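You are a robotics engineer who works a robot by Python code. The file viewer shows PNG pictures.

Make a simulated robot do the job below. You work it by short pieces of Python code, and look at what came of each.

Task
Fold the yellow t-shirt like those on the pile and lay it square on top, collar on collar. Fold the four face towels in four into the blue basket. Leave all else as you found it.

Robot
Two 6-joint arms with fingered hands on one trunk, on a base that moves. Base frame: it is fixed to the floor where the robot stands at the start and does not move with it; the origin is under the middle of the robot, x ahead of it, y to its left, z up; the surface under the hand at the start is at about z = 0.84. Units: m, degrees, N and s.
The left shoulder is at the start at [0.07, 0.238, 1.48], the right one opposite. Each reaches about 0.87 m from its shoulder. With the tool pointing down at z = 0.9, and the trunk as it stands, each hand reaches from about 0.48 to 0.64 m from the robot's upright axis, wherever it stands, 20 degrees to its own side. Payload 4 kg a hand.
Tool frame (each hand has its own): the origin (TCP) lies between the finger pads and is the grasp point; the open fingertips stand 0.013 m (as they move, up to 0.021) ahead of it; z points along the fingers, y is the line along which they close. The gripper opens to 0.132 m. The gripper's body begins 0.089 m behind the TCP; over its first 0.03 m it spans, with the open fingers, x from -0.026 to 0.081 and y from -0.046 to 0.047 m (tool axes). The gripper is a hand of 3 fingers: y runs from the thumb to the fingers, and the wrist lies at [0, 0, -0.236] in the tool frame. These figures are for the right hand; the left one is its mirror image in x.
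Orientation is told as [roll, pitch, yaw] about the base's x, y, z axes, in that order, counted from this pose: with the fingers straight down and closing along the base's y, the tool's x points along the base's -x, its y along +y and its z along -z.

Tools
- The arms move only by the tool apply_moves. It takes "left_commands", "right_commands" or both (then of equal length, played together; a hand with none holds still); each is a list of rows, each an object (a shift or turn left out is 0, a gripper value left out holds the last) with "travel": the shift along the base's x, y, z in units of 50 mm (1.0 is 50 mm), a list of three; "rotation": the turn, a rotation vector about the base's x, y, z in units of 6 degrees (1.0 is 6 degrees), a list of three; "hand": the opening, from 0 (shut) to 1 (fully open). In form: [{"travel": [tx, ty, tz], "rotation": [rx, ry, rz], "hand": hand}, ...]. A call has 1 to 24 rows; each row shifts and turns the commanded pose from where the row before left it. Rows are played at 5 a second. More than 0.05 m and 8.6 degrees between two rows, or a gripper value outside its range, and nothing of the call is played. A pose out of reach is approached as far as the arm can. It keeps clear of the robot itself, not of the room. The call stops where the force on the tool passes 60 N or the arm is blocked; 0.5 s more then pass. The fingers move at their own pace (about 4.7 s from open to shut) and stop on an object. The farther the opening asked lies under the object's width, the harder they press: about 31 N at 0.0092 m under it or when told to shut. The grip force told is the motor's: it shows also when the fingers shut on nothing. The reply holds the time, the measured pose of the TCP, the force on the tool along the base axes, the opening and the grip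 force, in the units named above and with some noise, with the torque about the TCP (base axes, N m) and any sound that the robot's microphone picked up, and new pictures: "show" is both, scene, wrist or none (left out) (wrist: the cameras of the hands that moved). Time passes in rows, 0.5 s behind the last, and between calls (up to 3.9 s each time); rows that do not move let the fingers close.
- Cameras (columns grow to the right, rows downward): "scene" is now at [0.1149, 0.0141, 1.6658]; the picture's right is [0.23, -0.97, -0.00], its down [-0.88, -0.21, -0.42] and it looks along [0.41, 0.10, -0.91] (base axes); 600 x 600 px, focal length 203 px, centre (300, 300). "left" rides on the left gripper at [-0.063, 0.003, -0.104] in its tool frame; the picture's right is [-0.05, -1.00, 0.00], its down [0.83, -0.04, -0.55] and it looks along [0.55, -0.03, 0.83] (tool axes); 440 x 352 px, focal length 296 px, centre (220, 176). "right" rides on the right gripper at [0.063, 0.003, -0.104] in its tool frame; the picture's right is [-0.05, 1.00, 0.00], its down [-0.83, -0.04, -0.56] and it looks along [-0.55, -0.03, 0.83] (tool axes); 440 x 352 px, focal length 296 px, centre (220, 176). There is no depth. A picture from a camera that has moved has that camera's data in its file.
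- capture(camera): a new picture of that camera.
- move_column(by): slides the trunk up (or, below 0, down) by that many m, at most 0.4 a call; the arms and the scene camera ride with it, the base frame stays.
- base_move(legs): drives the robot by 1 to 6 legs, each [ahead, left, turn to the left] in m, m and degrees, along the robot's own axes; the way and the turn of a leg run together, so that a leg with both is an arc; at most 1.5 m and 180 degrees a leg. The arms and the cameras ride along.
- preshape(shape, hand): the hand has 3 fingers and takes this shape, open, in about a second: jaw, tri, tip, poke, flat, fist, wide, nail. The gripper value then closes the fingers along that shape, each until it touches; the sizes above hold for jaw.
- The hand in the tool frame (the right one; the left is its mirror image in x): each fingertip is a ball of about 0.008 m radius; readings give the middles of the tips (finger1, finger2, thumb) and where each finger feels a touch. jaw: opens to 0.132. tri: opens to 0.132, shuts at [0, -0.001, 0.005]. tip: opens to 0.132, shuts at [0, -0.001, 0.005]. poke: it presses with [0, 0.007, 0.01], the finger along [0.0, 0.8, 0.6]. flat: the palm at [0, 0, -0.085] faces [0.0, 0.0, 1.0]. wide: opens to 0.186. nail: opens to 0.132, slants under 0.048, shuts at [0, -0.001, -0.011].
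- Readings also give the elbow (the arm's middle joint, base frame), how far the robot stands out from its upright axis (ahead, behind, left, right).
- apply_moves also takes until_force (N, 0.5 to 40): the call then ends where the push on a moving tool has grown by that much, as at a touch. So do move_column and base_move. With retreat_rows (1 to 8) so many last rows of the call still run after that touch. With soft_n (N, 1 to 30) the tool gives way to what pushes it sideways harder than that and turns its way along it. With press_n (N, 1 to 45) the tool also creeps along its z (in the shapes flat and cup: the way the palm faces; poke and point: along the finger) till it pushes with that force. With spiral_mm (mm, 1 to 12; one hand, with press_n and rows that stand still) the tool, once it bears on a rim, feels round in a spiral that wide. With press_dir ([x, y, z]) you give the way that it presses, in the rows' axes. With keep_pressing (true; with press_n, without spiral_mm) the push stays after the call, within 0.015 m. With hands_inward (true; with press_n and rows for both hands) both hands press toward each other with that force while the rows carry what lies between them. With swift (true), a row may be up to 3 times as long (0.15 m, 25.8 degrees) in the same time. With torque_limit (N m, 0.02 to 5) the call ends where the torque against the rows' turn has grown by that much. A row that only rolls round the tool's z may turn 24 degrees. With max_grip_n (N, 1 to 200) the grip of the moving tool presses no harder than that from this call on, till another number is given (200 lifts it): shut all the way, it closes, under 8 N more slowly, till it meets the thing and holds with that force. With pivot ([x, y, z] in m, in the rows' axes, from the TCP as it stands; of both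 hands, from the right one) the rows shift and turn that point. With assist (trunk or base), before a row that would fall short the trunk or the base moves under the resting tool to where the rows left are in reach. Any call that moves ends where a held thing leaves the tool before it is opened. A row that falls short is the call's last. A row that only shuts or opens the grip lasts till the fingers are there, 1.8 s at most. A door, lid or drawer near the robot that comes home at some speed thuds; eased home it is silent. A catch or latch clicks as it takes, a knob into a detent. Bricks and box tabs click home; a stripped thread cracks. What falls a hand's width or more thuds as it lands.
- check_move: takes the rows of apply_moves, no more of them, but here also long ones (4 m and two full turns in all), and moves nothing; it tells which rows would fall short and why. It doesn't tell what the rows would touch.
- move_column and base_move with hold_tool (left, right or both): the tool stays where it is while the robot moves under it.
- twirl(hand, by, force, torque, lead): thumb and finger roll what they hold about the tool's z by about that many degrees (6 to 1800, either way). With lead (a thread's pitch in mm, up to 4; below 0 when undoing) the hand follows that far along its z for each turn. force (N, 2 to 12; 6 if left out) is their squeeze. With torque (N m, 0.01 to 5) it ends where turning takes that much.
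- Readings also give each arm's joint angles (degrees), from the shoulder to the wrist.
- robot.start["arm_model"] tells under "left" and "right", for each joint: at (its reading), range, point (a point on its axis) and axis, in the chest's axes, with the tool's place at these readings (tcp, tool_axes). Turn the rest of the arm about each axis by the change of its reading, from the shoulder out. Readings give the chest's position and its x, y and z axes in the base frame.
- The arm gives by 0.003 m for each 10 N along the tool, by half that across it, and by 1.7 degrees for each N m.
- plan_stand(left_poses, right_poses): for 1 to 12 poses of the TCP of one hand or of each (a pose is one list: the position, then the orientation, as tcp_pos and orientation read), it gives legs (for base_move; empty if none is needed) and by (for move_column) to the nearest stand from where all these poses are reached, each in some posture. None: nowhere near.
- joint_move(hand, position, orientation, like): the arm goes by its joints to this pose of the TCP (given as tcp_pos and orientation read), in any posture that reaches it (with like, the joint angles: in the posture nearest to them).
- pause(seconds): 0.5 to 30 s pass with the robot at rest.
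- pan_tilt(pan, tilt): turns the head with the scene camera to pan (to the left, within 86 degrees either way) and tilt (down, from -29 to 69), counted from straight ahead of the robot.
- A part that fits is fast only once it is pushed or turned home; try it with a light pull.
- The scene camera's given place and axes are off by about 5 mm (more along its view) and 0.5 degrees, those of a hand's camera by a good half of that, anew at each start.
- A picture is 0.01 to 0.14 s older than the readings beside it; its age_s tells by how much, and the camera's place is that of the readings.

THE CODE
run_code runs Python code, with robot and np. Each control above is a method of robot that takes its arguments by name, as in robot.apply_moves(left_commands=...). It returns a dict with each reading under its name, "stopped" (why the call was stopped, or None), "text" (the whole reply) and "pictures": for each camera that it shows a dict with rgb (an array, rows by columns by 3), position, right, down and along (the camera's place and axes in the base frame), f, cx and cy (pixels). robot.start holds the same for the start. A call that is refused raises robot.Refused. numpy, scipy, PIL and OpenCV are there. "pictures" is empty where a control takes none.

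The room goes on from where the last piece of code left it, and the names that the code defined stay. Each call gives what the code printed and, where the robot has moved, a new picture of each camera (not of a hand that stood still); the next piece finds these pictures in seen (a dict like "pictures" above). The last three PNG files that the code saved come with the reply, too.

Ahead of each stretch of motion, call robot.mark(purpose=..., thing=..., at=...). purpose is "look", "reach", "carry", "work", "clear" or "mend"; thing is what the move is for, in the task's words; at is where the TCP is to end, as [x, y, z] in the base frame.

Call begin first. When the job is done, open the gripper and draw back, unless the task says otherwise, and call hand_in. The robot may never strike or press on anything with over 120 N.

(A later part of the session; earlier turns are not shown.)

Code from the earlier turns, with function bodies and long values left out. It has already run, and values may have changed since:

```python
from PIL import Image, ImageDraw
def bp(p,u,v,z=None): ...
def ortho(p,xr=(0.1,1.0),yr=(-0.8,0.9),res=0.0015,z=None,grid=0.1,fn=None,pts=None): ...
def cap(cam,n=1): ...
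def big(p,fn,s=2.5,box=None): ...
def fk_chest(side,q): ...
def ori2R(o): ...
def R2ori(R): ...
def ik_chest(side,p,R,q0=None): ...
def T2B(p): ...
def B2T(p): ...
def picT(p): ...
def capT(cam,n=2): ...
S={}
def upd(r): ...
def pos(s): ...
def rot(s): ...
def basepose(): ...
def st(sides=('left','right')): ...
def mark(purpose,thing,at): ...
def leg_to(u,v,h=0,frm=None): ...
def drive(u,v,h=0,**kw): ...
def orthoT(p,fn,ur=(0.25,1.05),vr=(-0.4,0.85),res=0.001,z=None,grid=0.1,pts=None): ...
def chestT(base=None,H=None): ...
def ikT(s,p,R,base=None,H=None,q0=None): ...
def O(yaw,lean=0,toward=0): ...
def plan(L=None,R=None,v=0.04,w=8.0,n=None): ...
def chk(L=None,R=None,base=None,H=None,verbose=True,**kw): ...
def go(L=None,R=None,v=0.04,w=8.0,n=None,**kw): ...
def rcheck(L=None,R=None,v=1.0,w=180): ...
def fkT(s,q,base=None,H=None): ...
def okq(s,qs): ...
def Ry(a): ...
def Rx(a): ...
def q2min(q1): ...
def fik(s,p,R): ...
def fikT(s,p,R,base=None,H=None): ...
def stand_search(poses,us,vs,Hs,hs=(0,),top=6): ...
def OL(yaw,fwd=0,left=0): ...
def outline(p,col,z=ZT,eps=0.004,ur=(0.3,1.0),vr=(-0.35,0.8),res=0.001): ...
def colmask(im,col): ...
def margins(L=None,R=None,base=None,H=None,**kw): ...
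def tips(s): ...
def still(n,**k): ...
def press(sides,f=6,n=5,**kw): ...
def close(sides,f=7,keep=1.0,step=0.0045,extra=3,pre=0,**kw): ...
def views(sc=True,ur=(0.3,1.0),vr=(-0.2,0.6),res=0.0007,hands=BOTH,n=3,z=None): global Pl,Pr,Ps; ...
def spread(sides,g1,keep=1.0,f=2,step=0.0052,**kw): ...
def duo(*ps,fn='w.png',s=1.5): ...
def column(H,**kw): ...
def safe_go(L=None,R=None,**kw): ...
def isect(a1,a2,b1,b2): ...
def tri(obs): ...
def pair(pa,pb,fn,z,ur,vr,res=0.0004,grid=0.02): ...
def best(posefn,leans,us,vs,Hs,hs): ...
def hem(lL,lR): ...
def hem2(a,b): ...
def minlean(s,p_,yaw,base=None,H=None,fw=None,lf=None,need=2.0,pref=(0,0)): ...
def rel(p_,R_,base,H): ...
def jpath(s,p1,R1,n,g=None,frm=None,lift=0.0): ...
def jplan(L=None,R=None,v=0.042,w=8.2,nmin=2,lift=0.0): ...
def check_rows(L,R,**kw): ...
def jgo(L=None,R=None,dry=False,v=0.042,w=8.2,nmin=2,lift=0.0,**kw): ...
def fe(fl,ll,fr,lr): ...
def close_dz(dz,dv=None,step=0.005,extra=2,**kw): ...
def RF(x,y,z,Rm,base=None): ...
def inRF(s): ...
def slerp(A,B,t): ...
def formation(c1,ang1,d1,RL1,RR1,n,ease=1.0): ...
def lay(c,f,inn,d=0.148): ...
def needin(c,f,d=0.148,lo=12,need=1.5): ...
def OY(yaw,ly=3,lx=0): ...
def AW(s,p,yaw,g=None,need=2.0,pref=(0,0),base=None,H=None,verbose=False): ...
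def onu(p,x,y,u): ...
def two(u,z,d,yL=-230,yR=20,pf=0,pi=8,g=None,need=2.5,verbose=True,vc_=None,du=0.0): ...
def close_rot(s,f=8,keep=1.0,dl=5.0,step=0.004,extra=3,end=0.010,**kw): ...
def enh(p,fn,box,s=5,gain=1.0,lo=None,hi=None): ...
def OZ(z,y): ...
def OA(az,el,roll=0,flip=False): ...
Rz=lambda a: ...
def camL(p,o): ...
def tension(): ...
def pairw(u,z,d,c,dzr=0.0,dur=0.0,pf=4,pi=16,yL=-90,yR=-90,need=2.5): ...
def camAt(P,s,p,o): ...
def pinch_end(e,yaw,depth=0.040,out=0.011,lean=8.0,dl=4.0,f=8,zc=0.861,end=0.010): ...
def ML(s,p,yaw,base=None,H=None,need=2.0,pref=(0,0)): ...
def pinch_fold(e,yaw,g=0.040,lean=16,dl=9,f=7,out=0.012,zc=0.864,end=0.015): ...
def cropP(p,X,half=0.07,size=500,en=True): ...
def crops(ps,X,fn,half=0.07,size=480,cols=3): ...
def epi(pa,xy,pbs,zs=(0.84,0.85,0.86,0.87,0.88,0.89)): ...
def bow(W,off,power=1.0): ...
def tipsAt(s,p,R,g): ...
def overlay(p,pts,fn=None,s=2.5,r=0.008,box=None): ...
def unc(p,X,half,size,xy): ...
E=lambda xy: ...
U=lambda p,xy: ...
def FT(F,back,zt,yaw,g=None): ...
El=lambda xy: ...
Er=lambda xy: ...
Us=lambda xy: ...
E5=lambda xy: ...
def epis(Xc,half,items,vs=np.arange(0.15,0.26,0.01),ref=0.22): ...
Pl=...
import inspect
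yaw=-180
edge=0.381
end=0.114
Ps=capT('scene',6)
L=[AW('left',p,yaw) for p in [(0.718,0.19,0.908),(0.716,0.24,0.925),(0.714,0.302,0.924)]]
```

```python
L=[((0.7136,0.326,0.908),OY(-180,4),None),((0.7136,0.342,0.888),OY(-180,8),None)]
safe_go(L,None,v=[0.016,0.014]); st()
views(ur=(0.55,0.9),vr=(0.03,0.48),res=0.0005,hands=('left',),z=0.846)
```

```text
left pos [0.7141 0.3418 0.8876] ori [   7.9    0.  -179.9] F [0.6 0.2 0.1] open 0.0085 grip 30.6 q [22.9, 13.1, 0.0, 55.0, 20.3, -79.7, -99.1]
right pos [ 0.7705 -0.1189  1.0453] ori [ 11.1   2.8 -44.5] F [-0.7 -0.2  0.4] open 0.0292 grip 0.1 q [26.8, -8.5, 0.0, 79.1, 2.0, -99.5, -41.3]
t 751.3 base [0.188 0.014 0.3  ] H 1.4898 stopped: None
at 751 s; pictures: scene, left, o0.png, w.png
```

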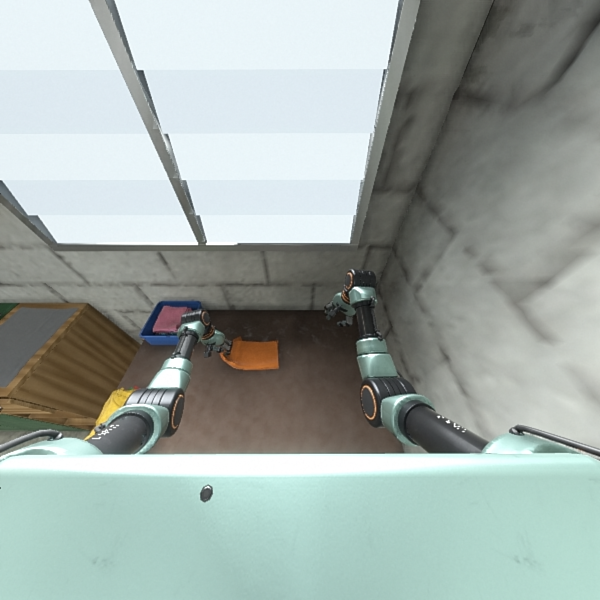

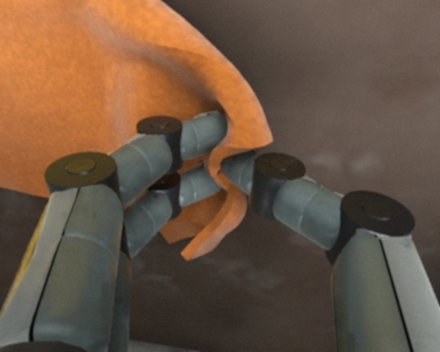

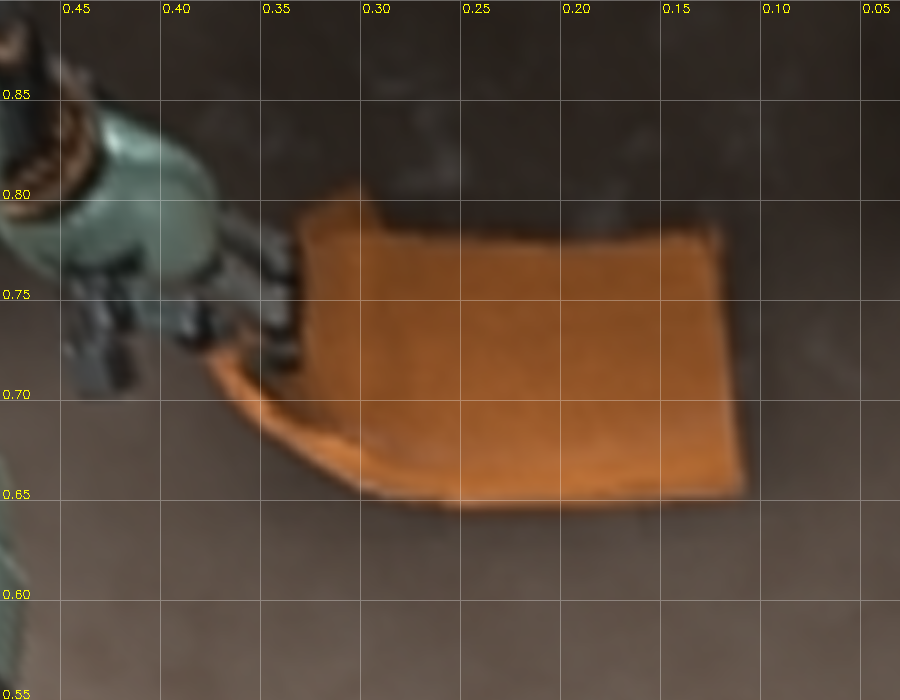

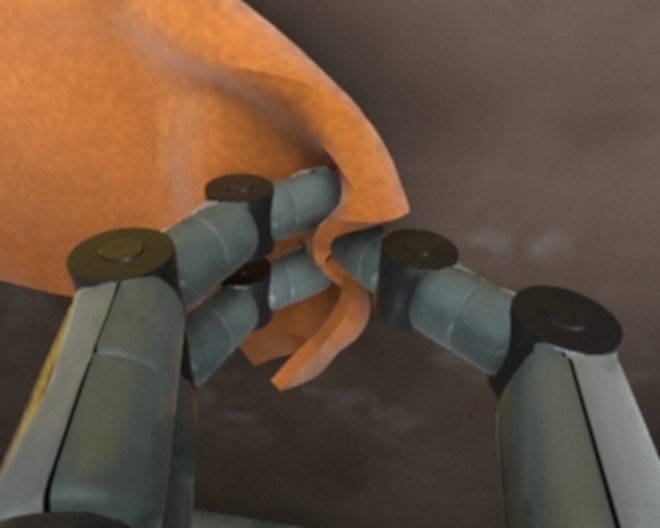

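```python
safe_go([((0.712,0.352,0.872),OY(-180,8),None),((0.712,0.354,0.866),OY(-180,8),None)],None,v=[0.012,0.008]); st()
Pa=capT('left',2)
safe_go([((0.712,0.365,0.868),OY(-180,8),0.032)],None,n=4); Pb=capT('left',2)
safe_go([((0.714,0.362,0.895),OY(-180,6),0.034),((0.745,0.355,0.94),OY(-180,4),0.034)],None,v=[0.015,0.03]); st()
views(ur=(0.55,0.9),vr=(0.03,0.48),res=0.0005,hands=('left',),z=0.846)
Image.fromarray(np.hstack([Pa['rgb'],Pb['rgb'],Pl['rgb']])).resize((1650,440),Image.LANCZOS).save('w.png')
orthoT(Pl,'o1.png',ur=(0.62,0.86),vr=(0.22,0.45),res=0.0003,z=0.848,grid=0.02)
```

```text
left pos [0.7116 0.3545 0.8656] ori [ 8.100e+00 -1.000e-01  1.798e+02] F [ 0.6 -0.   0.4] open 0.0085 grip 30.4 q [25.1, 13.8, 0.0, 47.0, 21.2, -74.6, -102.3]
right pos [ 0.7704 -0.1191  1.0455] ori [ 11.2   2.8 -44.5] F [-0.6 -0.1  0.5] open 0.0292 grip 0.1 q [26.8, -8.5, 0.0, 79.1, 2.0, -99.5, -41.3]
t 752.3 base [0.188 0.014 0.3  ] H 1.4898 stopped: None
left pos [0.7452 0.3547 0.9405] ori [   4.2    0.  -179.9] F [0.9 0.2 0.5] open 0.0338 grip 0.1 q [27.4, 13.2, 0.0, 58.4, 15.8, -86.9, -97.0]
right pos [ 0.7699 -0.119   1.0456] ori [ 11.1   2.8 -44.5] F [-0.5 -0.2  0.5] open 0.0292 grip 0.1 q [26.7, -8.5, 0.0, 79.2, 2.0, -99.5, -41.3]
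t 755.0 base [0.188 0.014 0.3  ] H 1.4898 stopped: None
at 755 s; pictures: scene, left, o0.png, w.png, o1.png
```

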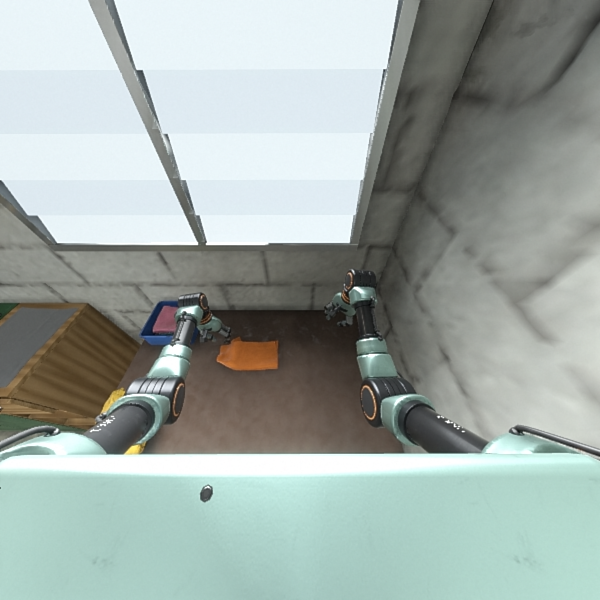

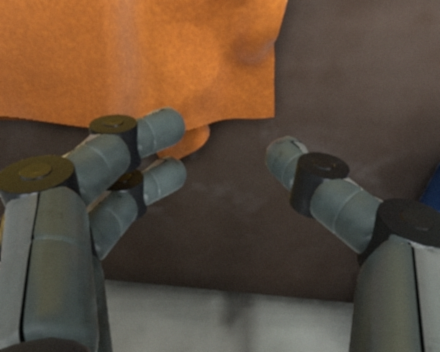

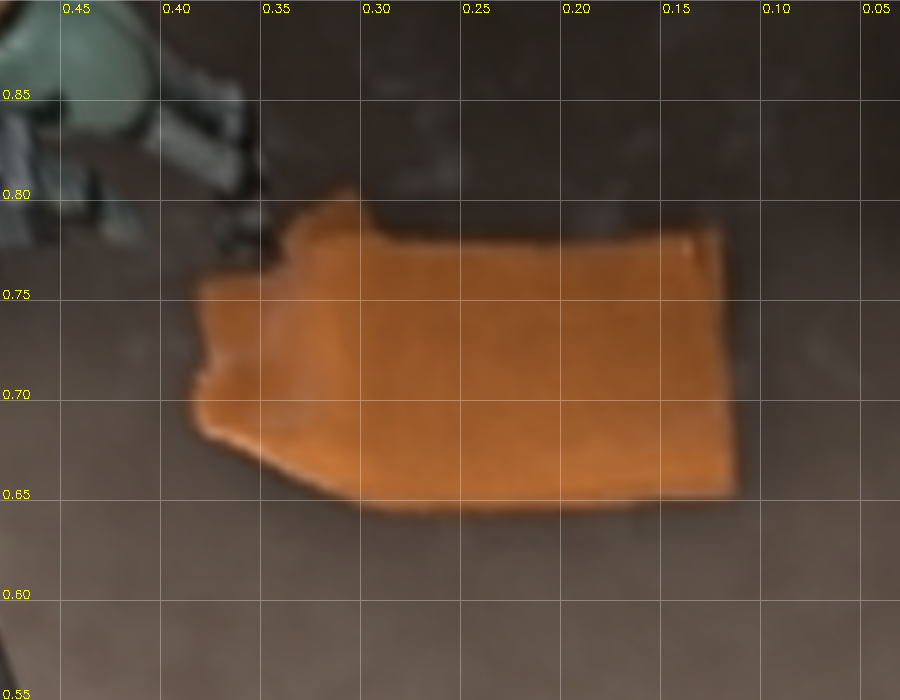

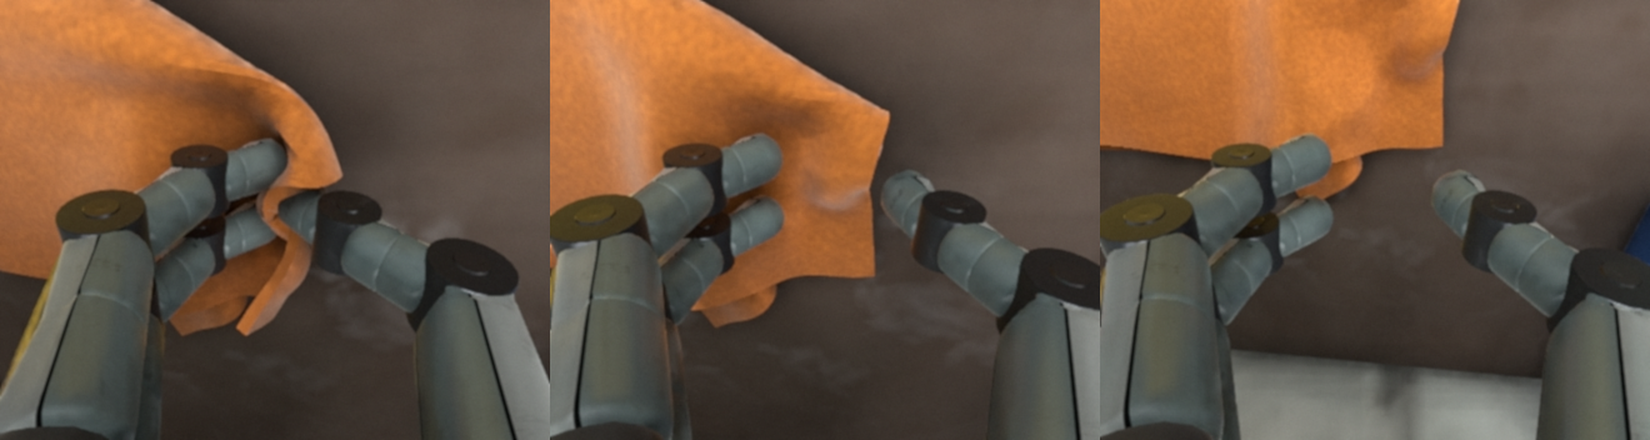

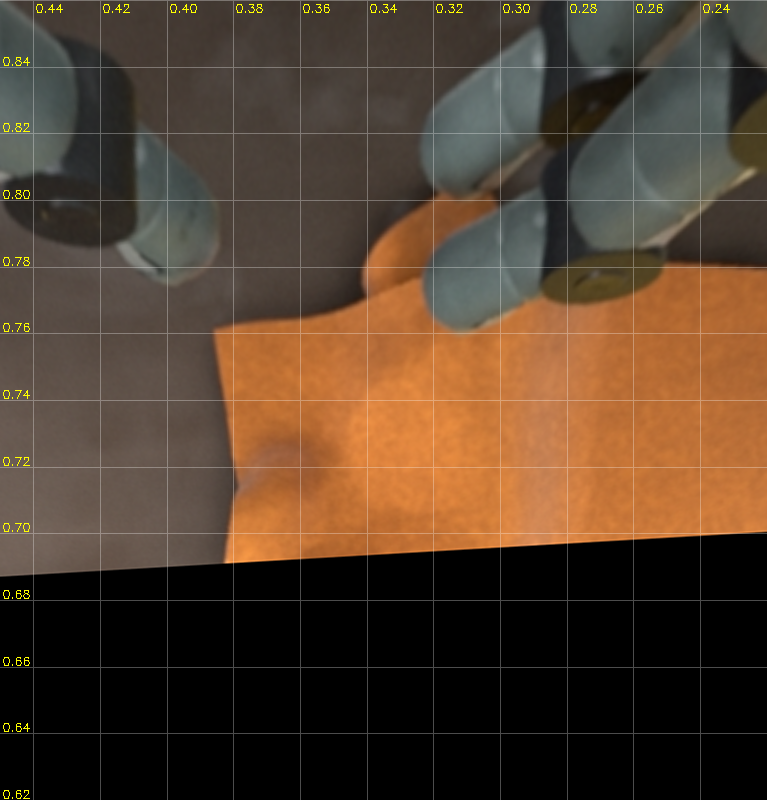

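```python
Pl=capT('left',4)
a=Image.fromarray(Pb['rgb'][190:280,100:220]).resize((720,540),Image.BICUBIC)
b=Image.fromarray(Pl['rgb'][100:190,130:250]).resize((720,540),Image.BICUBIC)
c=Image.fromarray(Pa['rgb'][200:290,110:230]).resize((720,540),Image.BICUBIC)
Ps=capT('scene',8)
d=Image.fromarray(Ps['rgb'][325:379,212:284]).resize((720,540),Image.BICUBIC)
im=Image.new('RGB',(1440,1080)); im.paste(a,(0,0)); im.paste(b,(720,0)); im.paste(c,(0,540)); im.paste(d,(720,540)); im.save('c.png')
orthoT(Pb,'o1.png',ur=(0.64,0.84),vr=(0.24,0.42),res=0.0002,z=0.848,grid=0.02)
```

```text
at 755 s; pictures: c.png, o1.png
```

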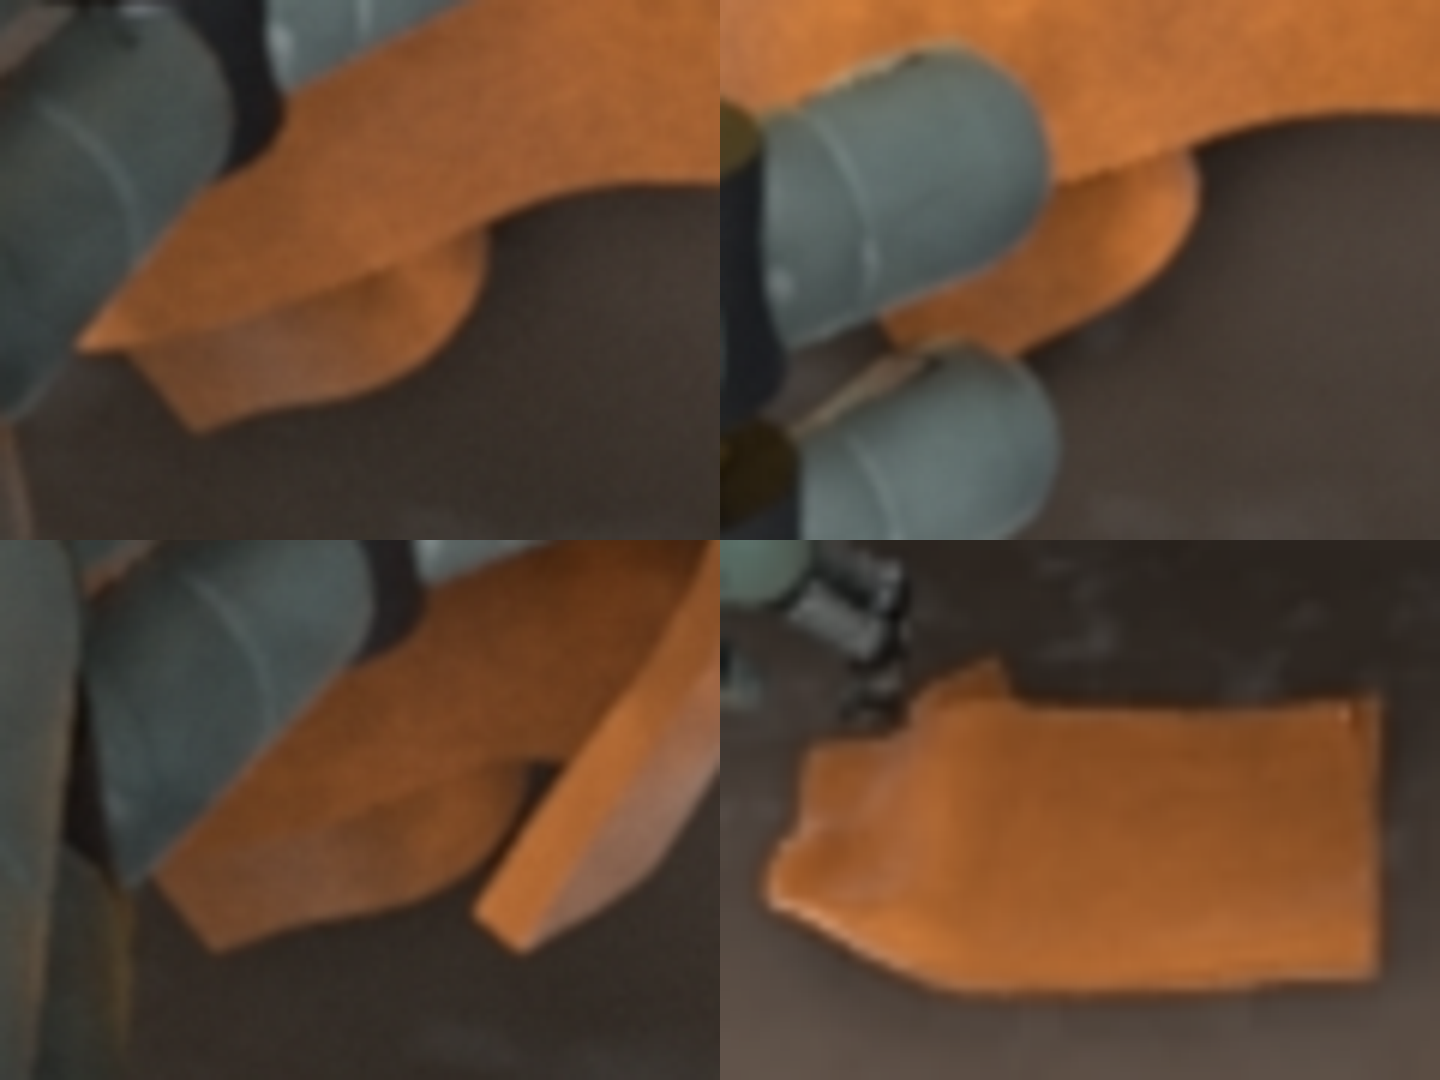

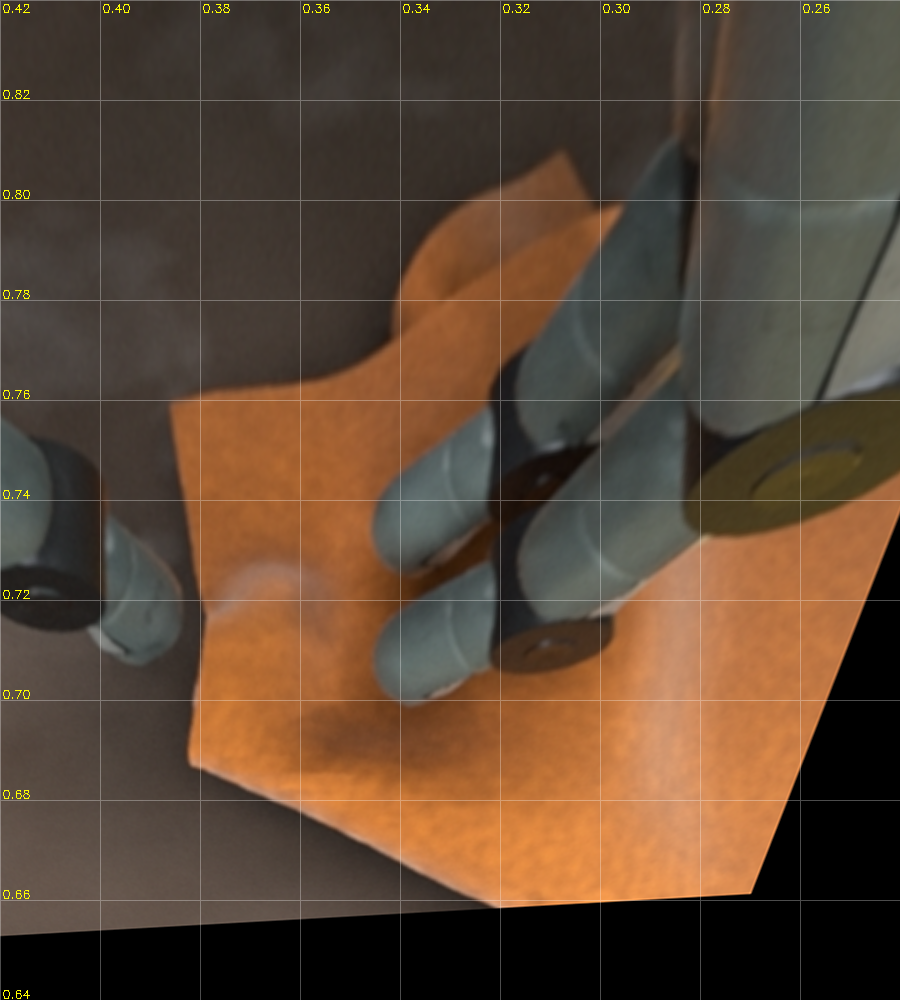

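```python
print([ (j['range']) for j in robot.start['arm_model']['left']['joints']] if 'joints' in robot.start['arm_model']['left'] else robot.start['arm_model']['left'].keys())
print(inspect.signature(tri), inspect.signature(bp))
# corner C
pb=(100+200/6,190+432/6); pa=(110+218/6,200+(952-540)/6); ps=(212+(997-720)/10,325+(657-540)/10)
for z in (0.842,0.845,0.848,0.852):
    print(z,np.round(bp(Pb,*pb,z),4),np.round(bp(Pa,*pa,z),4),np.round(bp(Ps,*ps,z),4))
# top layer far edge point & curl
for nm,P,px in [('curl Pb',Pb,(100+488/6,190+235/6)),('curl Pl',Pl,(130+(1198-720)/6,100+180/6)),('edge Pb',Pb,(100+360/6,190+395/6)),('cross Pb',Pb,(100+128/6,190+350/6)),('cross Pl',Pl,(130+(880-720)/6,100+318/6))]:
    print(nm,[np.round(bp(P,*px,z),4).tolist() for z in (0.845,0.855,0.865)])
for yaw in (-245,-235,-225,-65):
    ly=4 if yaw<-200 else -4
    ps_=[('left',(0.797,0.315,0.853),OY(yaw,ly)),('left',(0.797,0.315,0.90),OY(yaw,ly)),('left',(0.785,0.375,0.865),OY(yaw+90,0))]
    print(yaw,stand_search(ps_,[0.188],[0.014],[1.34,1.36,1.38,1.40,1.42],top=5),stand_search(ps_,[0.208],[0.014],[1.34,1.36,1.38,1.40,1.42],top=3))
```

```text
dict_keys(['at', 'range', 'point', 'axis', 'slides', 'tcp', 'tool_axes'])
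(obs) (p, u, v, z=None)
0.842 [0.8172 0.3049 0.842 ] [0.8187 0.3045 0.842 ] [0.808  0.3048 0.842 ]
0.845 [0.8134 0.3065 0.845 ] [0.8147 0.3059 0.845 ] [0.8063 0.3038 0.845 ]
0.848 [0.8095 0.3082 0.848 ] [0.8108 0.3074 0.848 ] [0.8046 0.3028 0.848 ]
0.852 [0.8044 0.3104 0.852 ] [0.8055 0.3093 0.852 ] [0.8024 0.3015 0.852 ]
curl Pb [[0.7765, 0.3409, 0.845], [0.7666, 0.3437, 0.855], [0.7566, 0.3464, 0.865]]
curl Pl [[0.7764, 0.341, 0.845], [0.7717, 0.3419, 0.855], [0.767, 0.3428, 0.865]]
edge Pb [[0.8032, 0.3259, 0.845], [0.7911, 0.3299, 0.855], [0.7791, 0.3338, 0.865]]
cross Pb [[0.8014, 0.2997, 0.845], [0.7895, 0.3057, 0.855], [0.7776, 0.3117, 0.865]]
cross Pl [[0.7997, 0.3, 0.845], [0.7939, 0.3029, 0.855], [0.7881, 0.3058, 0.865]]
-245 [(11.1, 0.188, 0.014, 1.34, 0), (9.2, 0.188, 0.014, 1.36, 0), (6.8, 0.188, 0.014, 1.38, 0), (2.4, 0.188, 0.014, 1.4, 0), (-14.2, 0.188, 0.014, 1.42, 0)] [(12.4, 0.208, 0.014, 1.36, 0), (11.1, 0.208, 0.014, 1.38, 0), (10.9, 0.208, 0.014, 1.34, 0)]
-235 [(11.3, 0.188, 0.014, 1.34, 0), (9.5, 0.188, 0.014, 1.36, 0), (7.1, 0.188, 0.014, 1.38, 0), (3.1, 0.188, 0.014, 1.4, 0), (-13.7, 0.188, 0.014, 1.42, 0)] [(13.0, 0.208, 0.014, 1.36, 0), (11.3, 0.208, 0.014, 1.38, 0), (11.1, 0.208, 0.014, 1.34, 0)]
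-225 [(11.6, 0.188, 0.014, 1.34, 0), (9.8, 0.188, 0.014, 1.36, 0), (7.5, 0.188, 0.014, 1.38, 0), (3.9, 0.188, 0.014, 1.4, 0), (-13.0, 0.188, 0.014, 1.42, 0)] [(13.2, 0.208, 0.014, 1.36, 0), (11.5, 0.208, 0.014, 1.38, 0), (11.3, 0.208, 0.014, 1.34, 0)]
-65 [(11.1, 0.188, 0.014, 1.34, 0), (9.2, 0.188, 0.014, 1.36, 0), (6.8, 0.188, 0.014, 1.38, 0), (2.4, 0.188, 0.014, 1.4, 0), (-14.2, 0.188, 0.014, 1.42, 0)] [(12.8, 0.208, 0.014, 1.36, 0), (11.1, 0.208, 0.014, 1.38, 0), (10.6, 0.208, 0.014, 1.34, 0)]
at 755 s; pictures: none, as the robot has not moved
```

```python
print(robot.start['arm_model']['left']['range'])
c,C=chestT((0.188,0.014,0.3),1.37)
for yaw in (-245,-235,-225,-180,-150,-65,20):
    R_=OY(yaw,4 if yaw<-100 else -4)
    print(yaw,fik('left',C.T@(np.array((0.797,0.315,0.853))-c),C.T@R_))
print(S['left_joint_angles'] if 'left_joint_angles' in S else [k for k in S])
```

```text
[[-66.0, 170.0], [-23.0, 147.0], [0.0, 0.0], [2.0, 144.0], [-164.0, 164.0], [-115.0, 115.0], [-172.0, 172.0]]
-245 (array([  45.36907783,    6.37481848,    0.        ,   35.43311052,
          5.83014391,  -84.43311405, -160.72041336]), np.float64(7.811036840043822), array([ 0.31419594,  0.27327883, -0.201193  ]))
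-235 (array([  44.89203299,    6.64283455,    0.        ,   36.25221049,
          6.65855587,  -84.52282036, -150.94937448]), np.float64(8.084070163404613), array([ 0.3123873 ,  0.27476814, -0.20313292]))
-225 (array([  44.25915633,    6.89536152,    0.        ,   37.34812494,
          7.43656935,  -84.63258361, -141.12380514]), np.float64(8.449374978592394), array([ 0.31000574,  0.27617064, -0.20572386]))
-180 (array([ 40.37640468,   7.65626443,   0.        ,  44.06560863,
         9.70567736, -84.92695818, -96.16902468]), np.float64(10.68853620857137), array([ 0.29512511,  0.28039197, -0.22136933]))
-150 (array([ 37.80819272,   7.65313995,   0.        ,  48.48292699,
         9.57516716, -84.76858941, -65.64376908]), np.float64(12.160975661787575), array([ 0.28495014,  0.28037465, -0.23141951]))
-65 (array([ 45.36907783,   6.37481848,   0.        ,  35.43311052,
         5.93903989, -84.73172398,  19.26931305]), np.float64(7.811036840043822), array([ 0.31419594,  0.27327883, -0.201193  ]))
20 (array([ 38.60794138,   7.70671794,   0.        ,  47.10728458,
        10.09184293, -84.76374117, 104.11830472]), np.float64(11.702428192744181), array([ 0.28814229,  0.28067162, -0.22830816]))
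['stopped', 'text', 'time_s', 'left_tcp_pos', 'left_orientation', 'left_ft_force', 'left_moment', 'left_opening', 'left_gripper_force', 'left_shape', 'left_fingertips', 'left_joint angles', 'left_elbow', 'right_tcp_pos', 'right_orientation', 'right_ft_force', 'right_moment', 'right_opening', 'right_gripper_force', 'right_shape', 'right_fingertips', 'right_joint angles', 'right_elbow', 'trunk travel left (down, up)', 'robot x, y, heading', 'stands out', 'chest position', 'chest axes', 'head pan, tilt', 'right hand out of reach, approached as far as the arm can', "left joints allow a turn about the tool's z of", "right joints allow a turn about the tool's z of", 'left_mean force', 'right_mean force', 'stopped in row 4 (right hand)', 'right_touch', 'stopped in row 3 (left hand)', 'left_touch', 'left hand out of reach, approached as far as the arm can', 'cut short']
at 755 s; pictures: none, as the robot has not moved
```

```python
Rs=OL(-180,12,6)   # leaned forward and toward the thumb: the near finger is the lowest tip
tl=(tips('left')-pos('left'))@rot('left'); print(tl.round(4))
tw=tl@Rs.T; print(tw.round(4))
i0=int(np.argmin(tw[:2,0])); off=tw[i0]
Pp=np.array([0.795,0.313])
tc=np.array([*Pp,0.853])-off; print('tcp at touch',tc.round(4))
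hov=tc+np.array([0,0,0.030])
b=tuple(basepose()); print(b)
p_,R_=rel(hov,Rs,b,1.40); print(p_.round(4),fikT('left',tc,Rs,b,1.40)[1],fikT('left',p_,R_)[1])
mark('mend','orange face towel',tc)
safe_go([(p_,R_,0.034)],None,v=0.03); column(1.40); st()
views(ur=(0.55,0.9),vr=(0.03,0.48),res=0.0005,hands=('left',),z=0.846)
orthoT(Pl,'o1.png',ur=(0.72,0.88),vr=(0.25,0.42),res=0.0002,z=0.846,grid=0.02); print(tips('left').round(4))
```

```text
[[-0.0116  0.026   0.0046]
 [ 0.0118  0.0244  0.0051]
 [ 0.0006 -0.0261  0.0046]]
[[-0.0101 -0.0253 -0.0096]
 [ 0.0129 -0.0239 -0.005 ]
 [ 0.0013  0.0264 -0.0016]]
tcp at touch [0.8051 0.3383 0.8626]
(np.float64(0.18841707910121572), np.float64(0.014151123735104205), np.float64(0.29999999999999893))
[0.8076 0.3376 0.9826] 15.043025066603006 17.206084679839226
left pos [0.808  0.3369 0.8935] ori [ -6.3  12.3 179. ] F [ 0.8 -0.1  0.7] open 0.0338 grip 0.0 q [28.1, 6.8, 0.0, 65.5, 0.5, -81.0, -92.9]
right pos [ 0.7699 -0.1191  0.956 ] ori [ 11.2   2.8 -44.5] F [-0.8 -0.   0.5] open 0.0292 grip 0.1 q [26.7, -8.5, 0.0, 79.2, 2.0, -99.5, -41.3]
t 757.8 base [0.188 0.014 0.3  ] H 1.4004 stopped: None
[[0.7978 0.3118 0.8838]
 [0.8207 0.313  0.8884]
 [0.8094 0.3634 0.892 ]]
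at 758 s; pictures: scene, right, left, o0.png, w.png, o1.png
```

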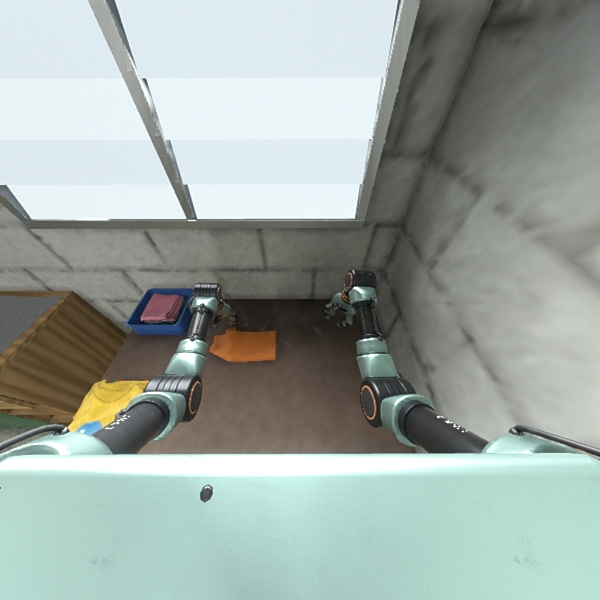

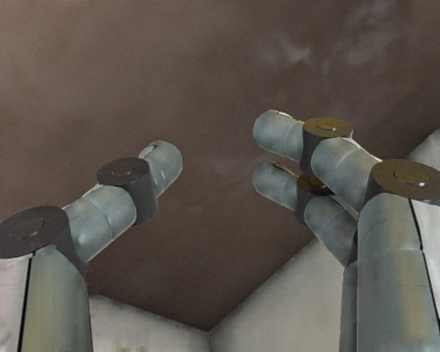

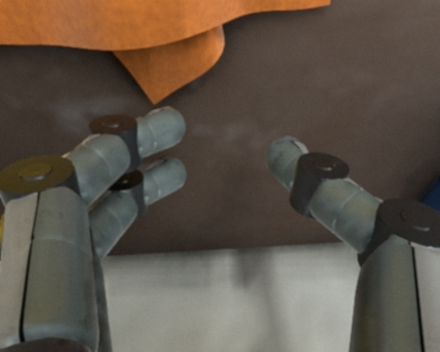

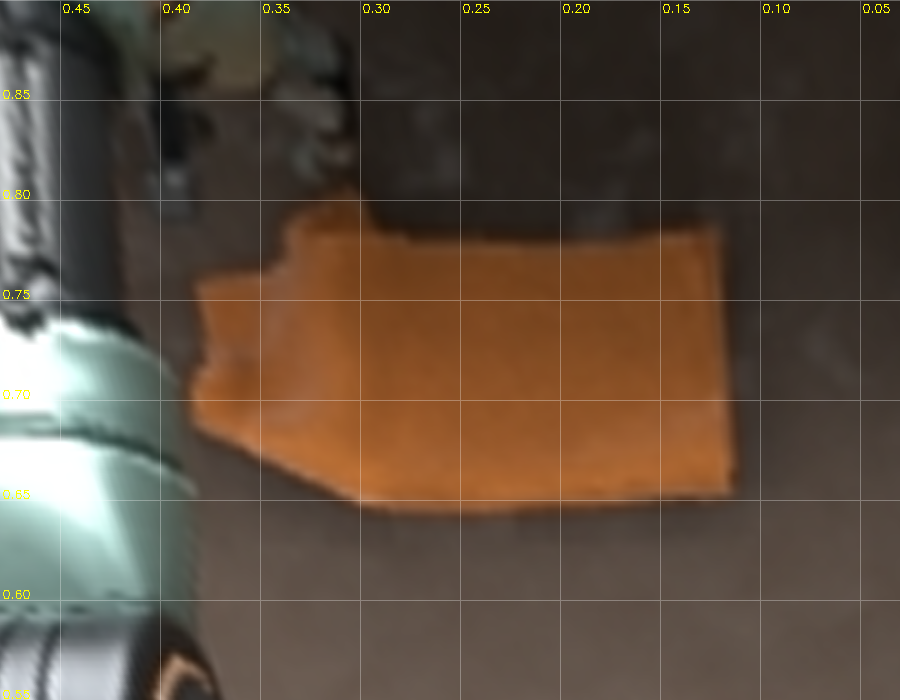

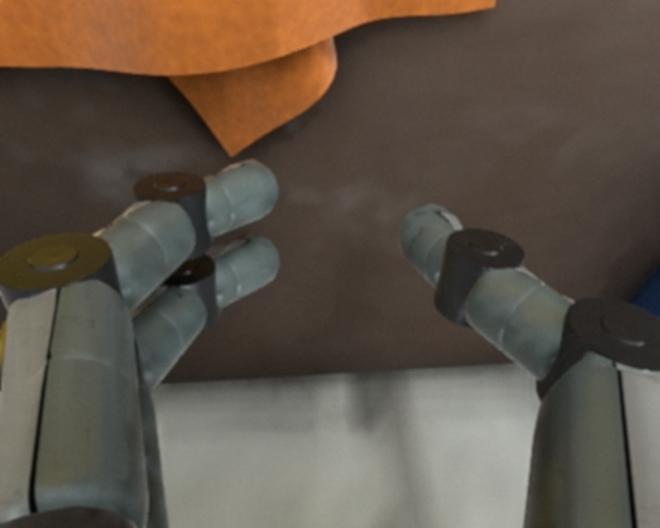

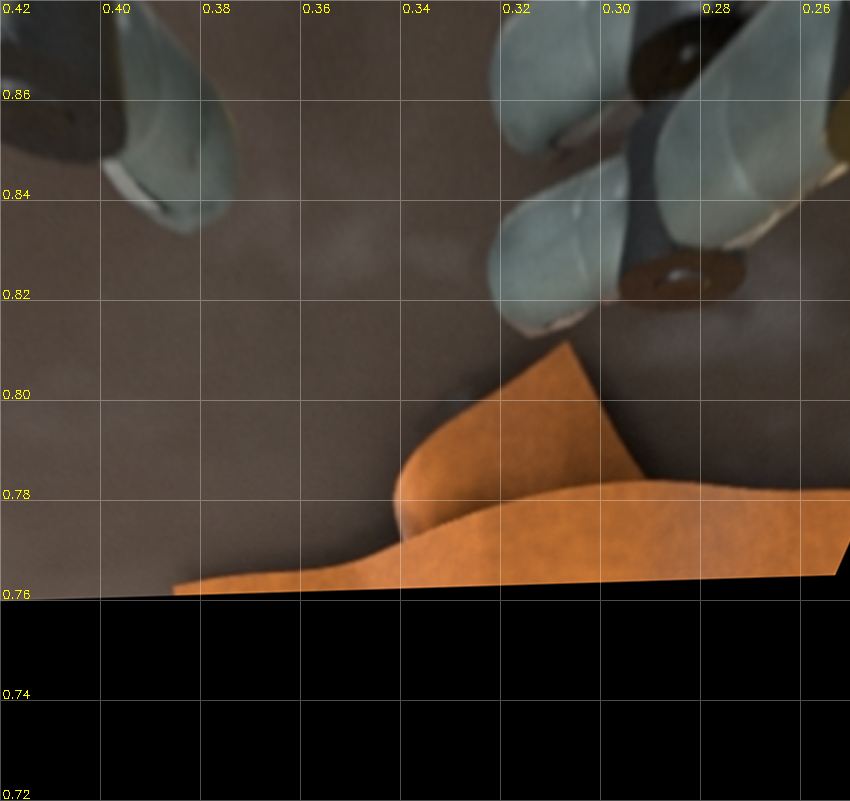

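```python
tc=np.array([0.796,0.311,0.855])-off
safe_go([(tc,Rs,None)],None,v=0.016)
r=upd(robot.apply_moves(left_commands=still(3,travel=[0,0,0]),press_n=4,press_dir=[0,0,-1])); print(tips('left').round(4),B2T(S['left_ft_force']).round(1))
Pa=capT('left',1)
d=np.array([0.010,0.058,0]); n=7
rows=[{'travel':(T2B(d/n)/0.05).tolist()} for i in range(n)]
r=upd(robot.apply_moves(left_commands=rows,press_n=4,press_dir=[0,0,-1])); print(r['stopped'],tips('left').round(4),B2T(S['left_ft_force']).round(1))
views(ur=(0.55,0.9),vr=(0.03,0.48),res=0.0005,hands=('left',),z=0.846)
Image.fromarray(np.hstack([Pa['rgb'],Pl['rgb']])).resize((1320,528),Image.LANCZOS).save('w.png')
```

```text
[[0.796  0.3108 0.8517]
 [0.8189 0.3123 0.8561]
 [0.8071 0.3626 0.8596]] [ 0.3 -0.3  3.3]
None [[0.8058 0.3723 0.851 ]
 [0.829  0.3715 0.8551]
 [0.8171 0.4217 0.8587]] [ 0.3 -0.   0.1]
at 762 s; pictures: scene, left, o0.png, w.png
```

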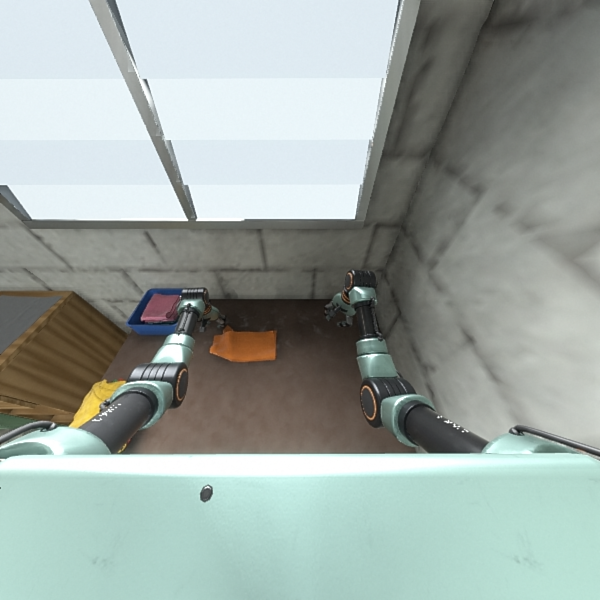

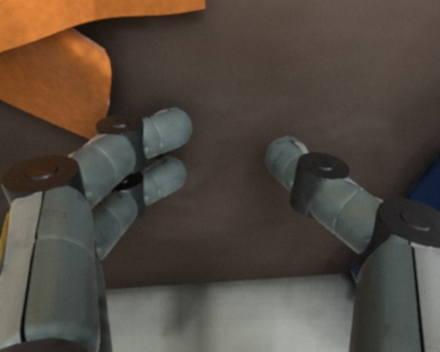

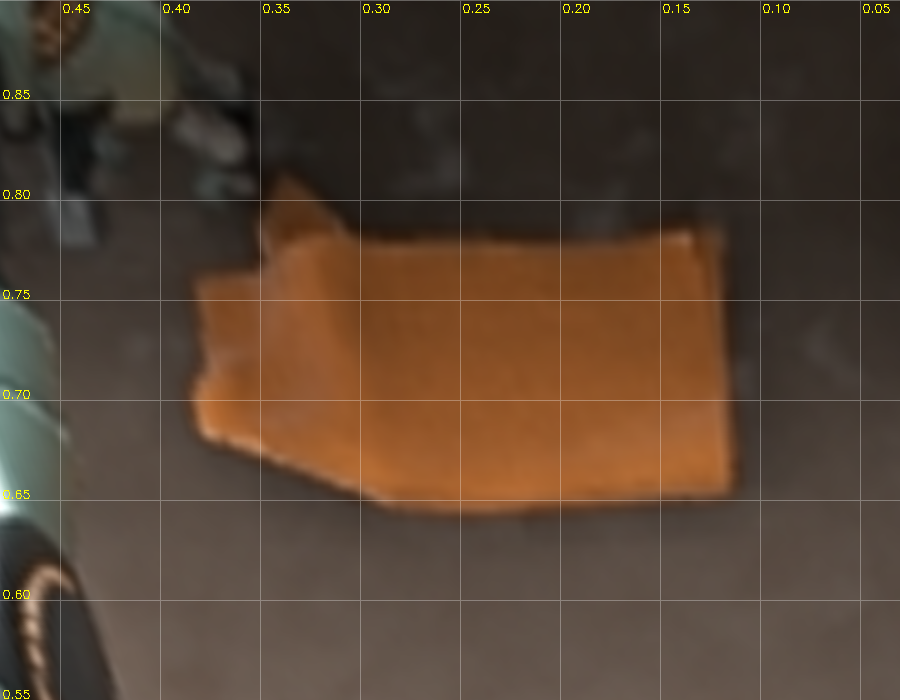

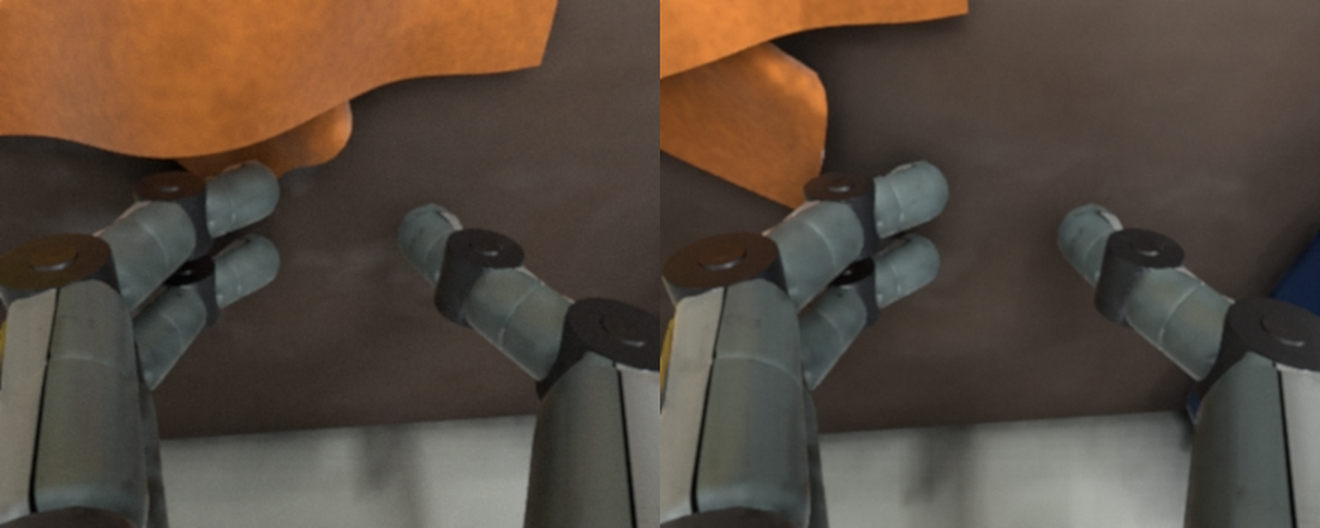

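```python
Pl=capT('left',4)
orthoT(Pl,'o1.png',ur=(0.74,0.86),vr=(0.28,0.42),res=0.00015,z=0.846,grid=0.01)
Image.fromarray(Pl['rgb'][0:180,0:220]).resize((1100,900),Image.BICUBIC).save('w.png')
Ps=capT('scene',8)
orthoT(Ps,'o0.png',ur=(0.62,0.86),vr=(0.08,0.44),res=0.0003,z=0.846,grid=0.02)
```

```text
at 762 s; pictures: o1.png, w.png, o0.png
```

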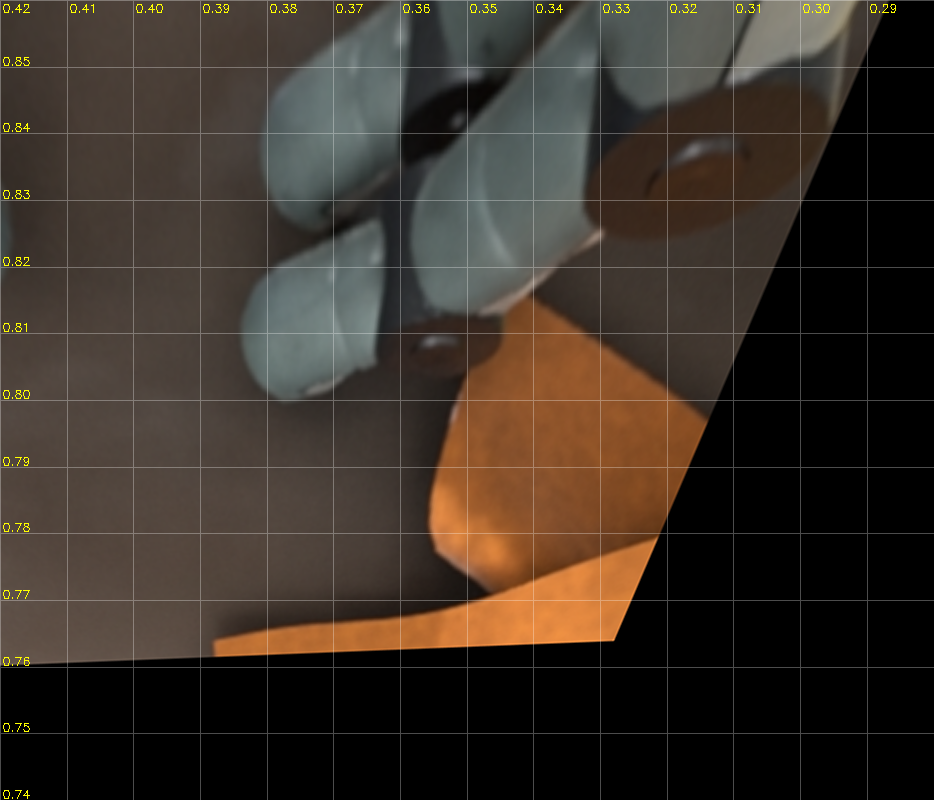

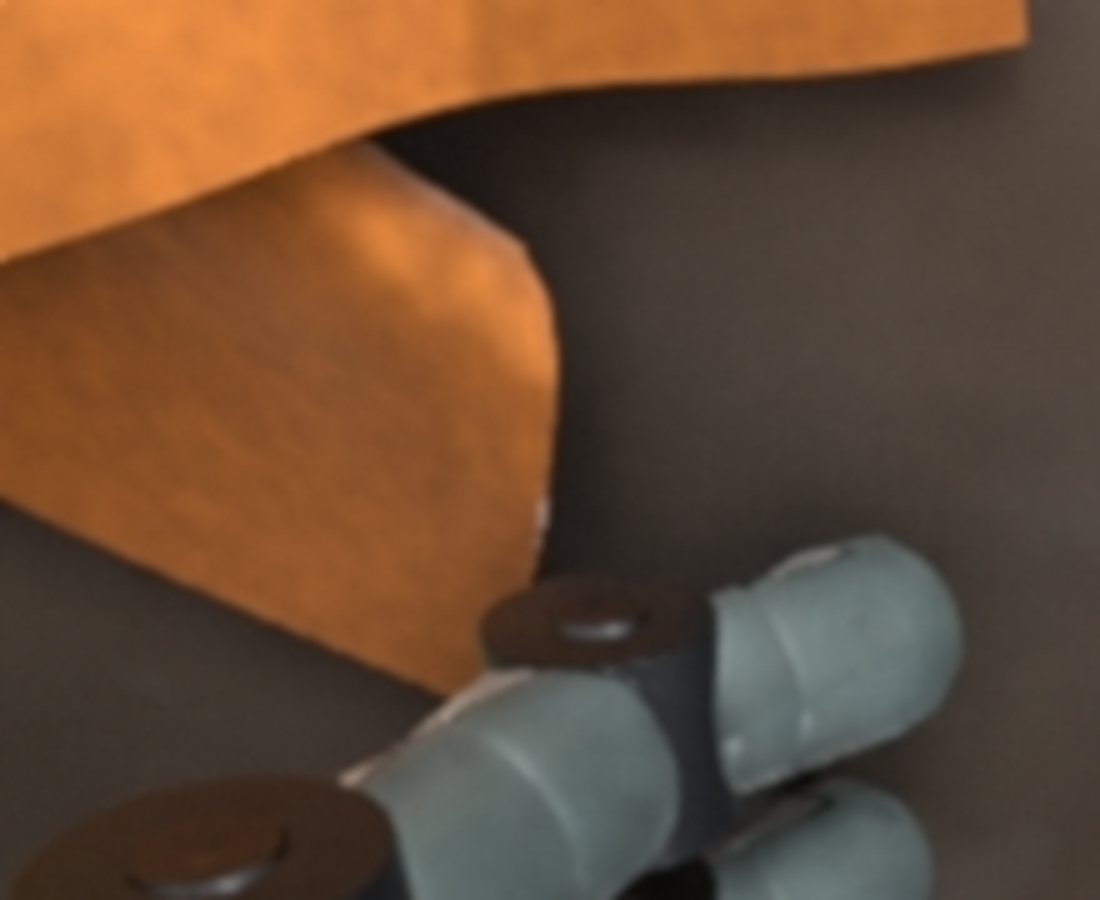

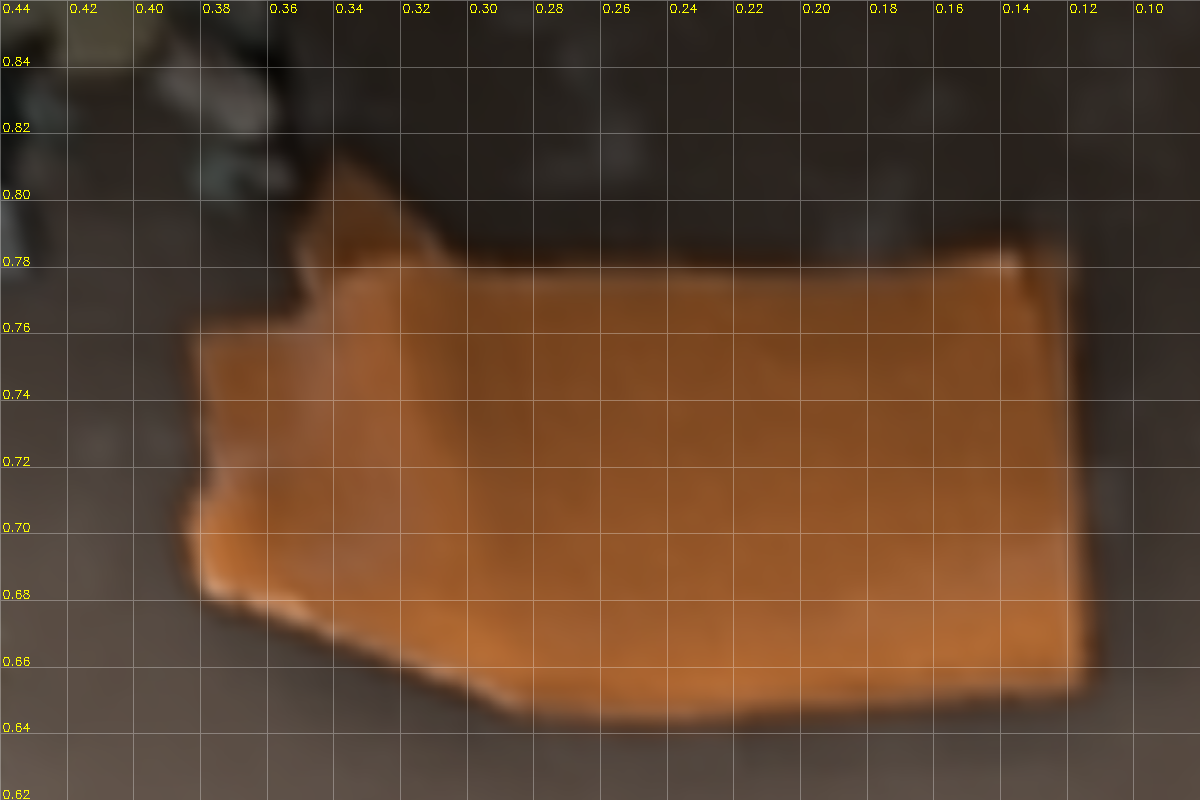

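```python
yaw=-235; e=np.array([0.812,0.347]); depth=0.034; out=0.011; lean=9
yd=np.array([np.cos(np.radians(yaw+90)),np.sin(np.radians(yaw+90))])
g=(depth+out)/np.cos(np.radians(lean))-0.016; tcx=e-yd*out+yd*(depth+out)/2; print(g,tcx)
print([fikT('left',(*tcx,z),OY(yaw,l))[1] for z,l in ((0.853,9),(0.853,17),(0.9,9))])
print([fikT('left',(*tcx,z),OY(yaw,l,lx))[1] for z,l,lx in ((0.853,9,-8),(0.853,17,-8),(0.853,9,8),(0.853,17,8))])
print([fikT('left',(*tcx,z),OY(yaw,l),(0.208,0.014,0.3),1.40)[1] for z,l in ((0.853,9),(0.853,17),(0.9,9))])
print([fikT('left',(*tcx,z),OY(yaw,l),None,1.35)[1] for z,l in ((0.853,9),(0.853,17),(0.9,9))])
for yw in (-215,-200,-180):
    print(yw,[fikT('left',(0.797,0.34,z),OY(yw,l))[1] for z,l in ((0.853,9),(0.853,17),(0.9,9))])
```

```text
0.02956093066046013 [0.80257975 0.34040387]
[np.float64(-20.862904889481243), np.float64(-35.57033784670823), np.float64(-10.348131829274095)]
[np.float64(-15.768529170665921), np.float64(-30.70960998039753), np.float64(-27.657676389280702), np.float64(-41.97546831029166)]
[np.float64(-13.378017844546916), np.float64(-28.096300001257422), np.float64(7.8097901885114664)]
[np.float64(1.4472023278850041), np.float64(-24.54279361150887), np.float64(8.854306711255404)]
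-215 [np.float64(-15.287920028845733), np.float64(-27.49689032829024), np.float64(6.62783743724968)]
-200 [np.float64(-12.035091806755846), np.float64(-21.61578026481422), np.float64(8.561370495280803)]
-180 [np.float64(4.930388264080605), np.float64(-12.196942859626876), np.float64(10.984849717873749)]
at 762 s; pictures: none, as the robot has not moved
```

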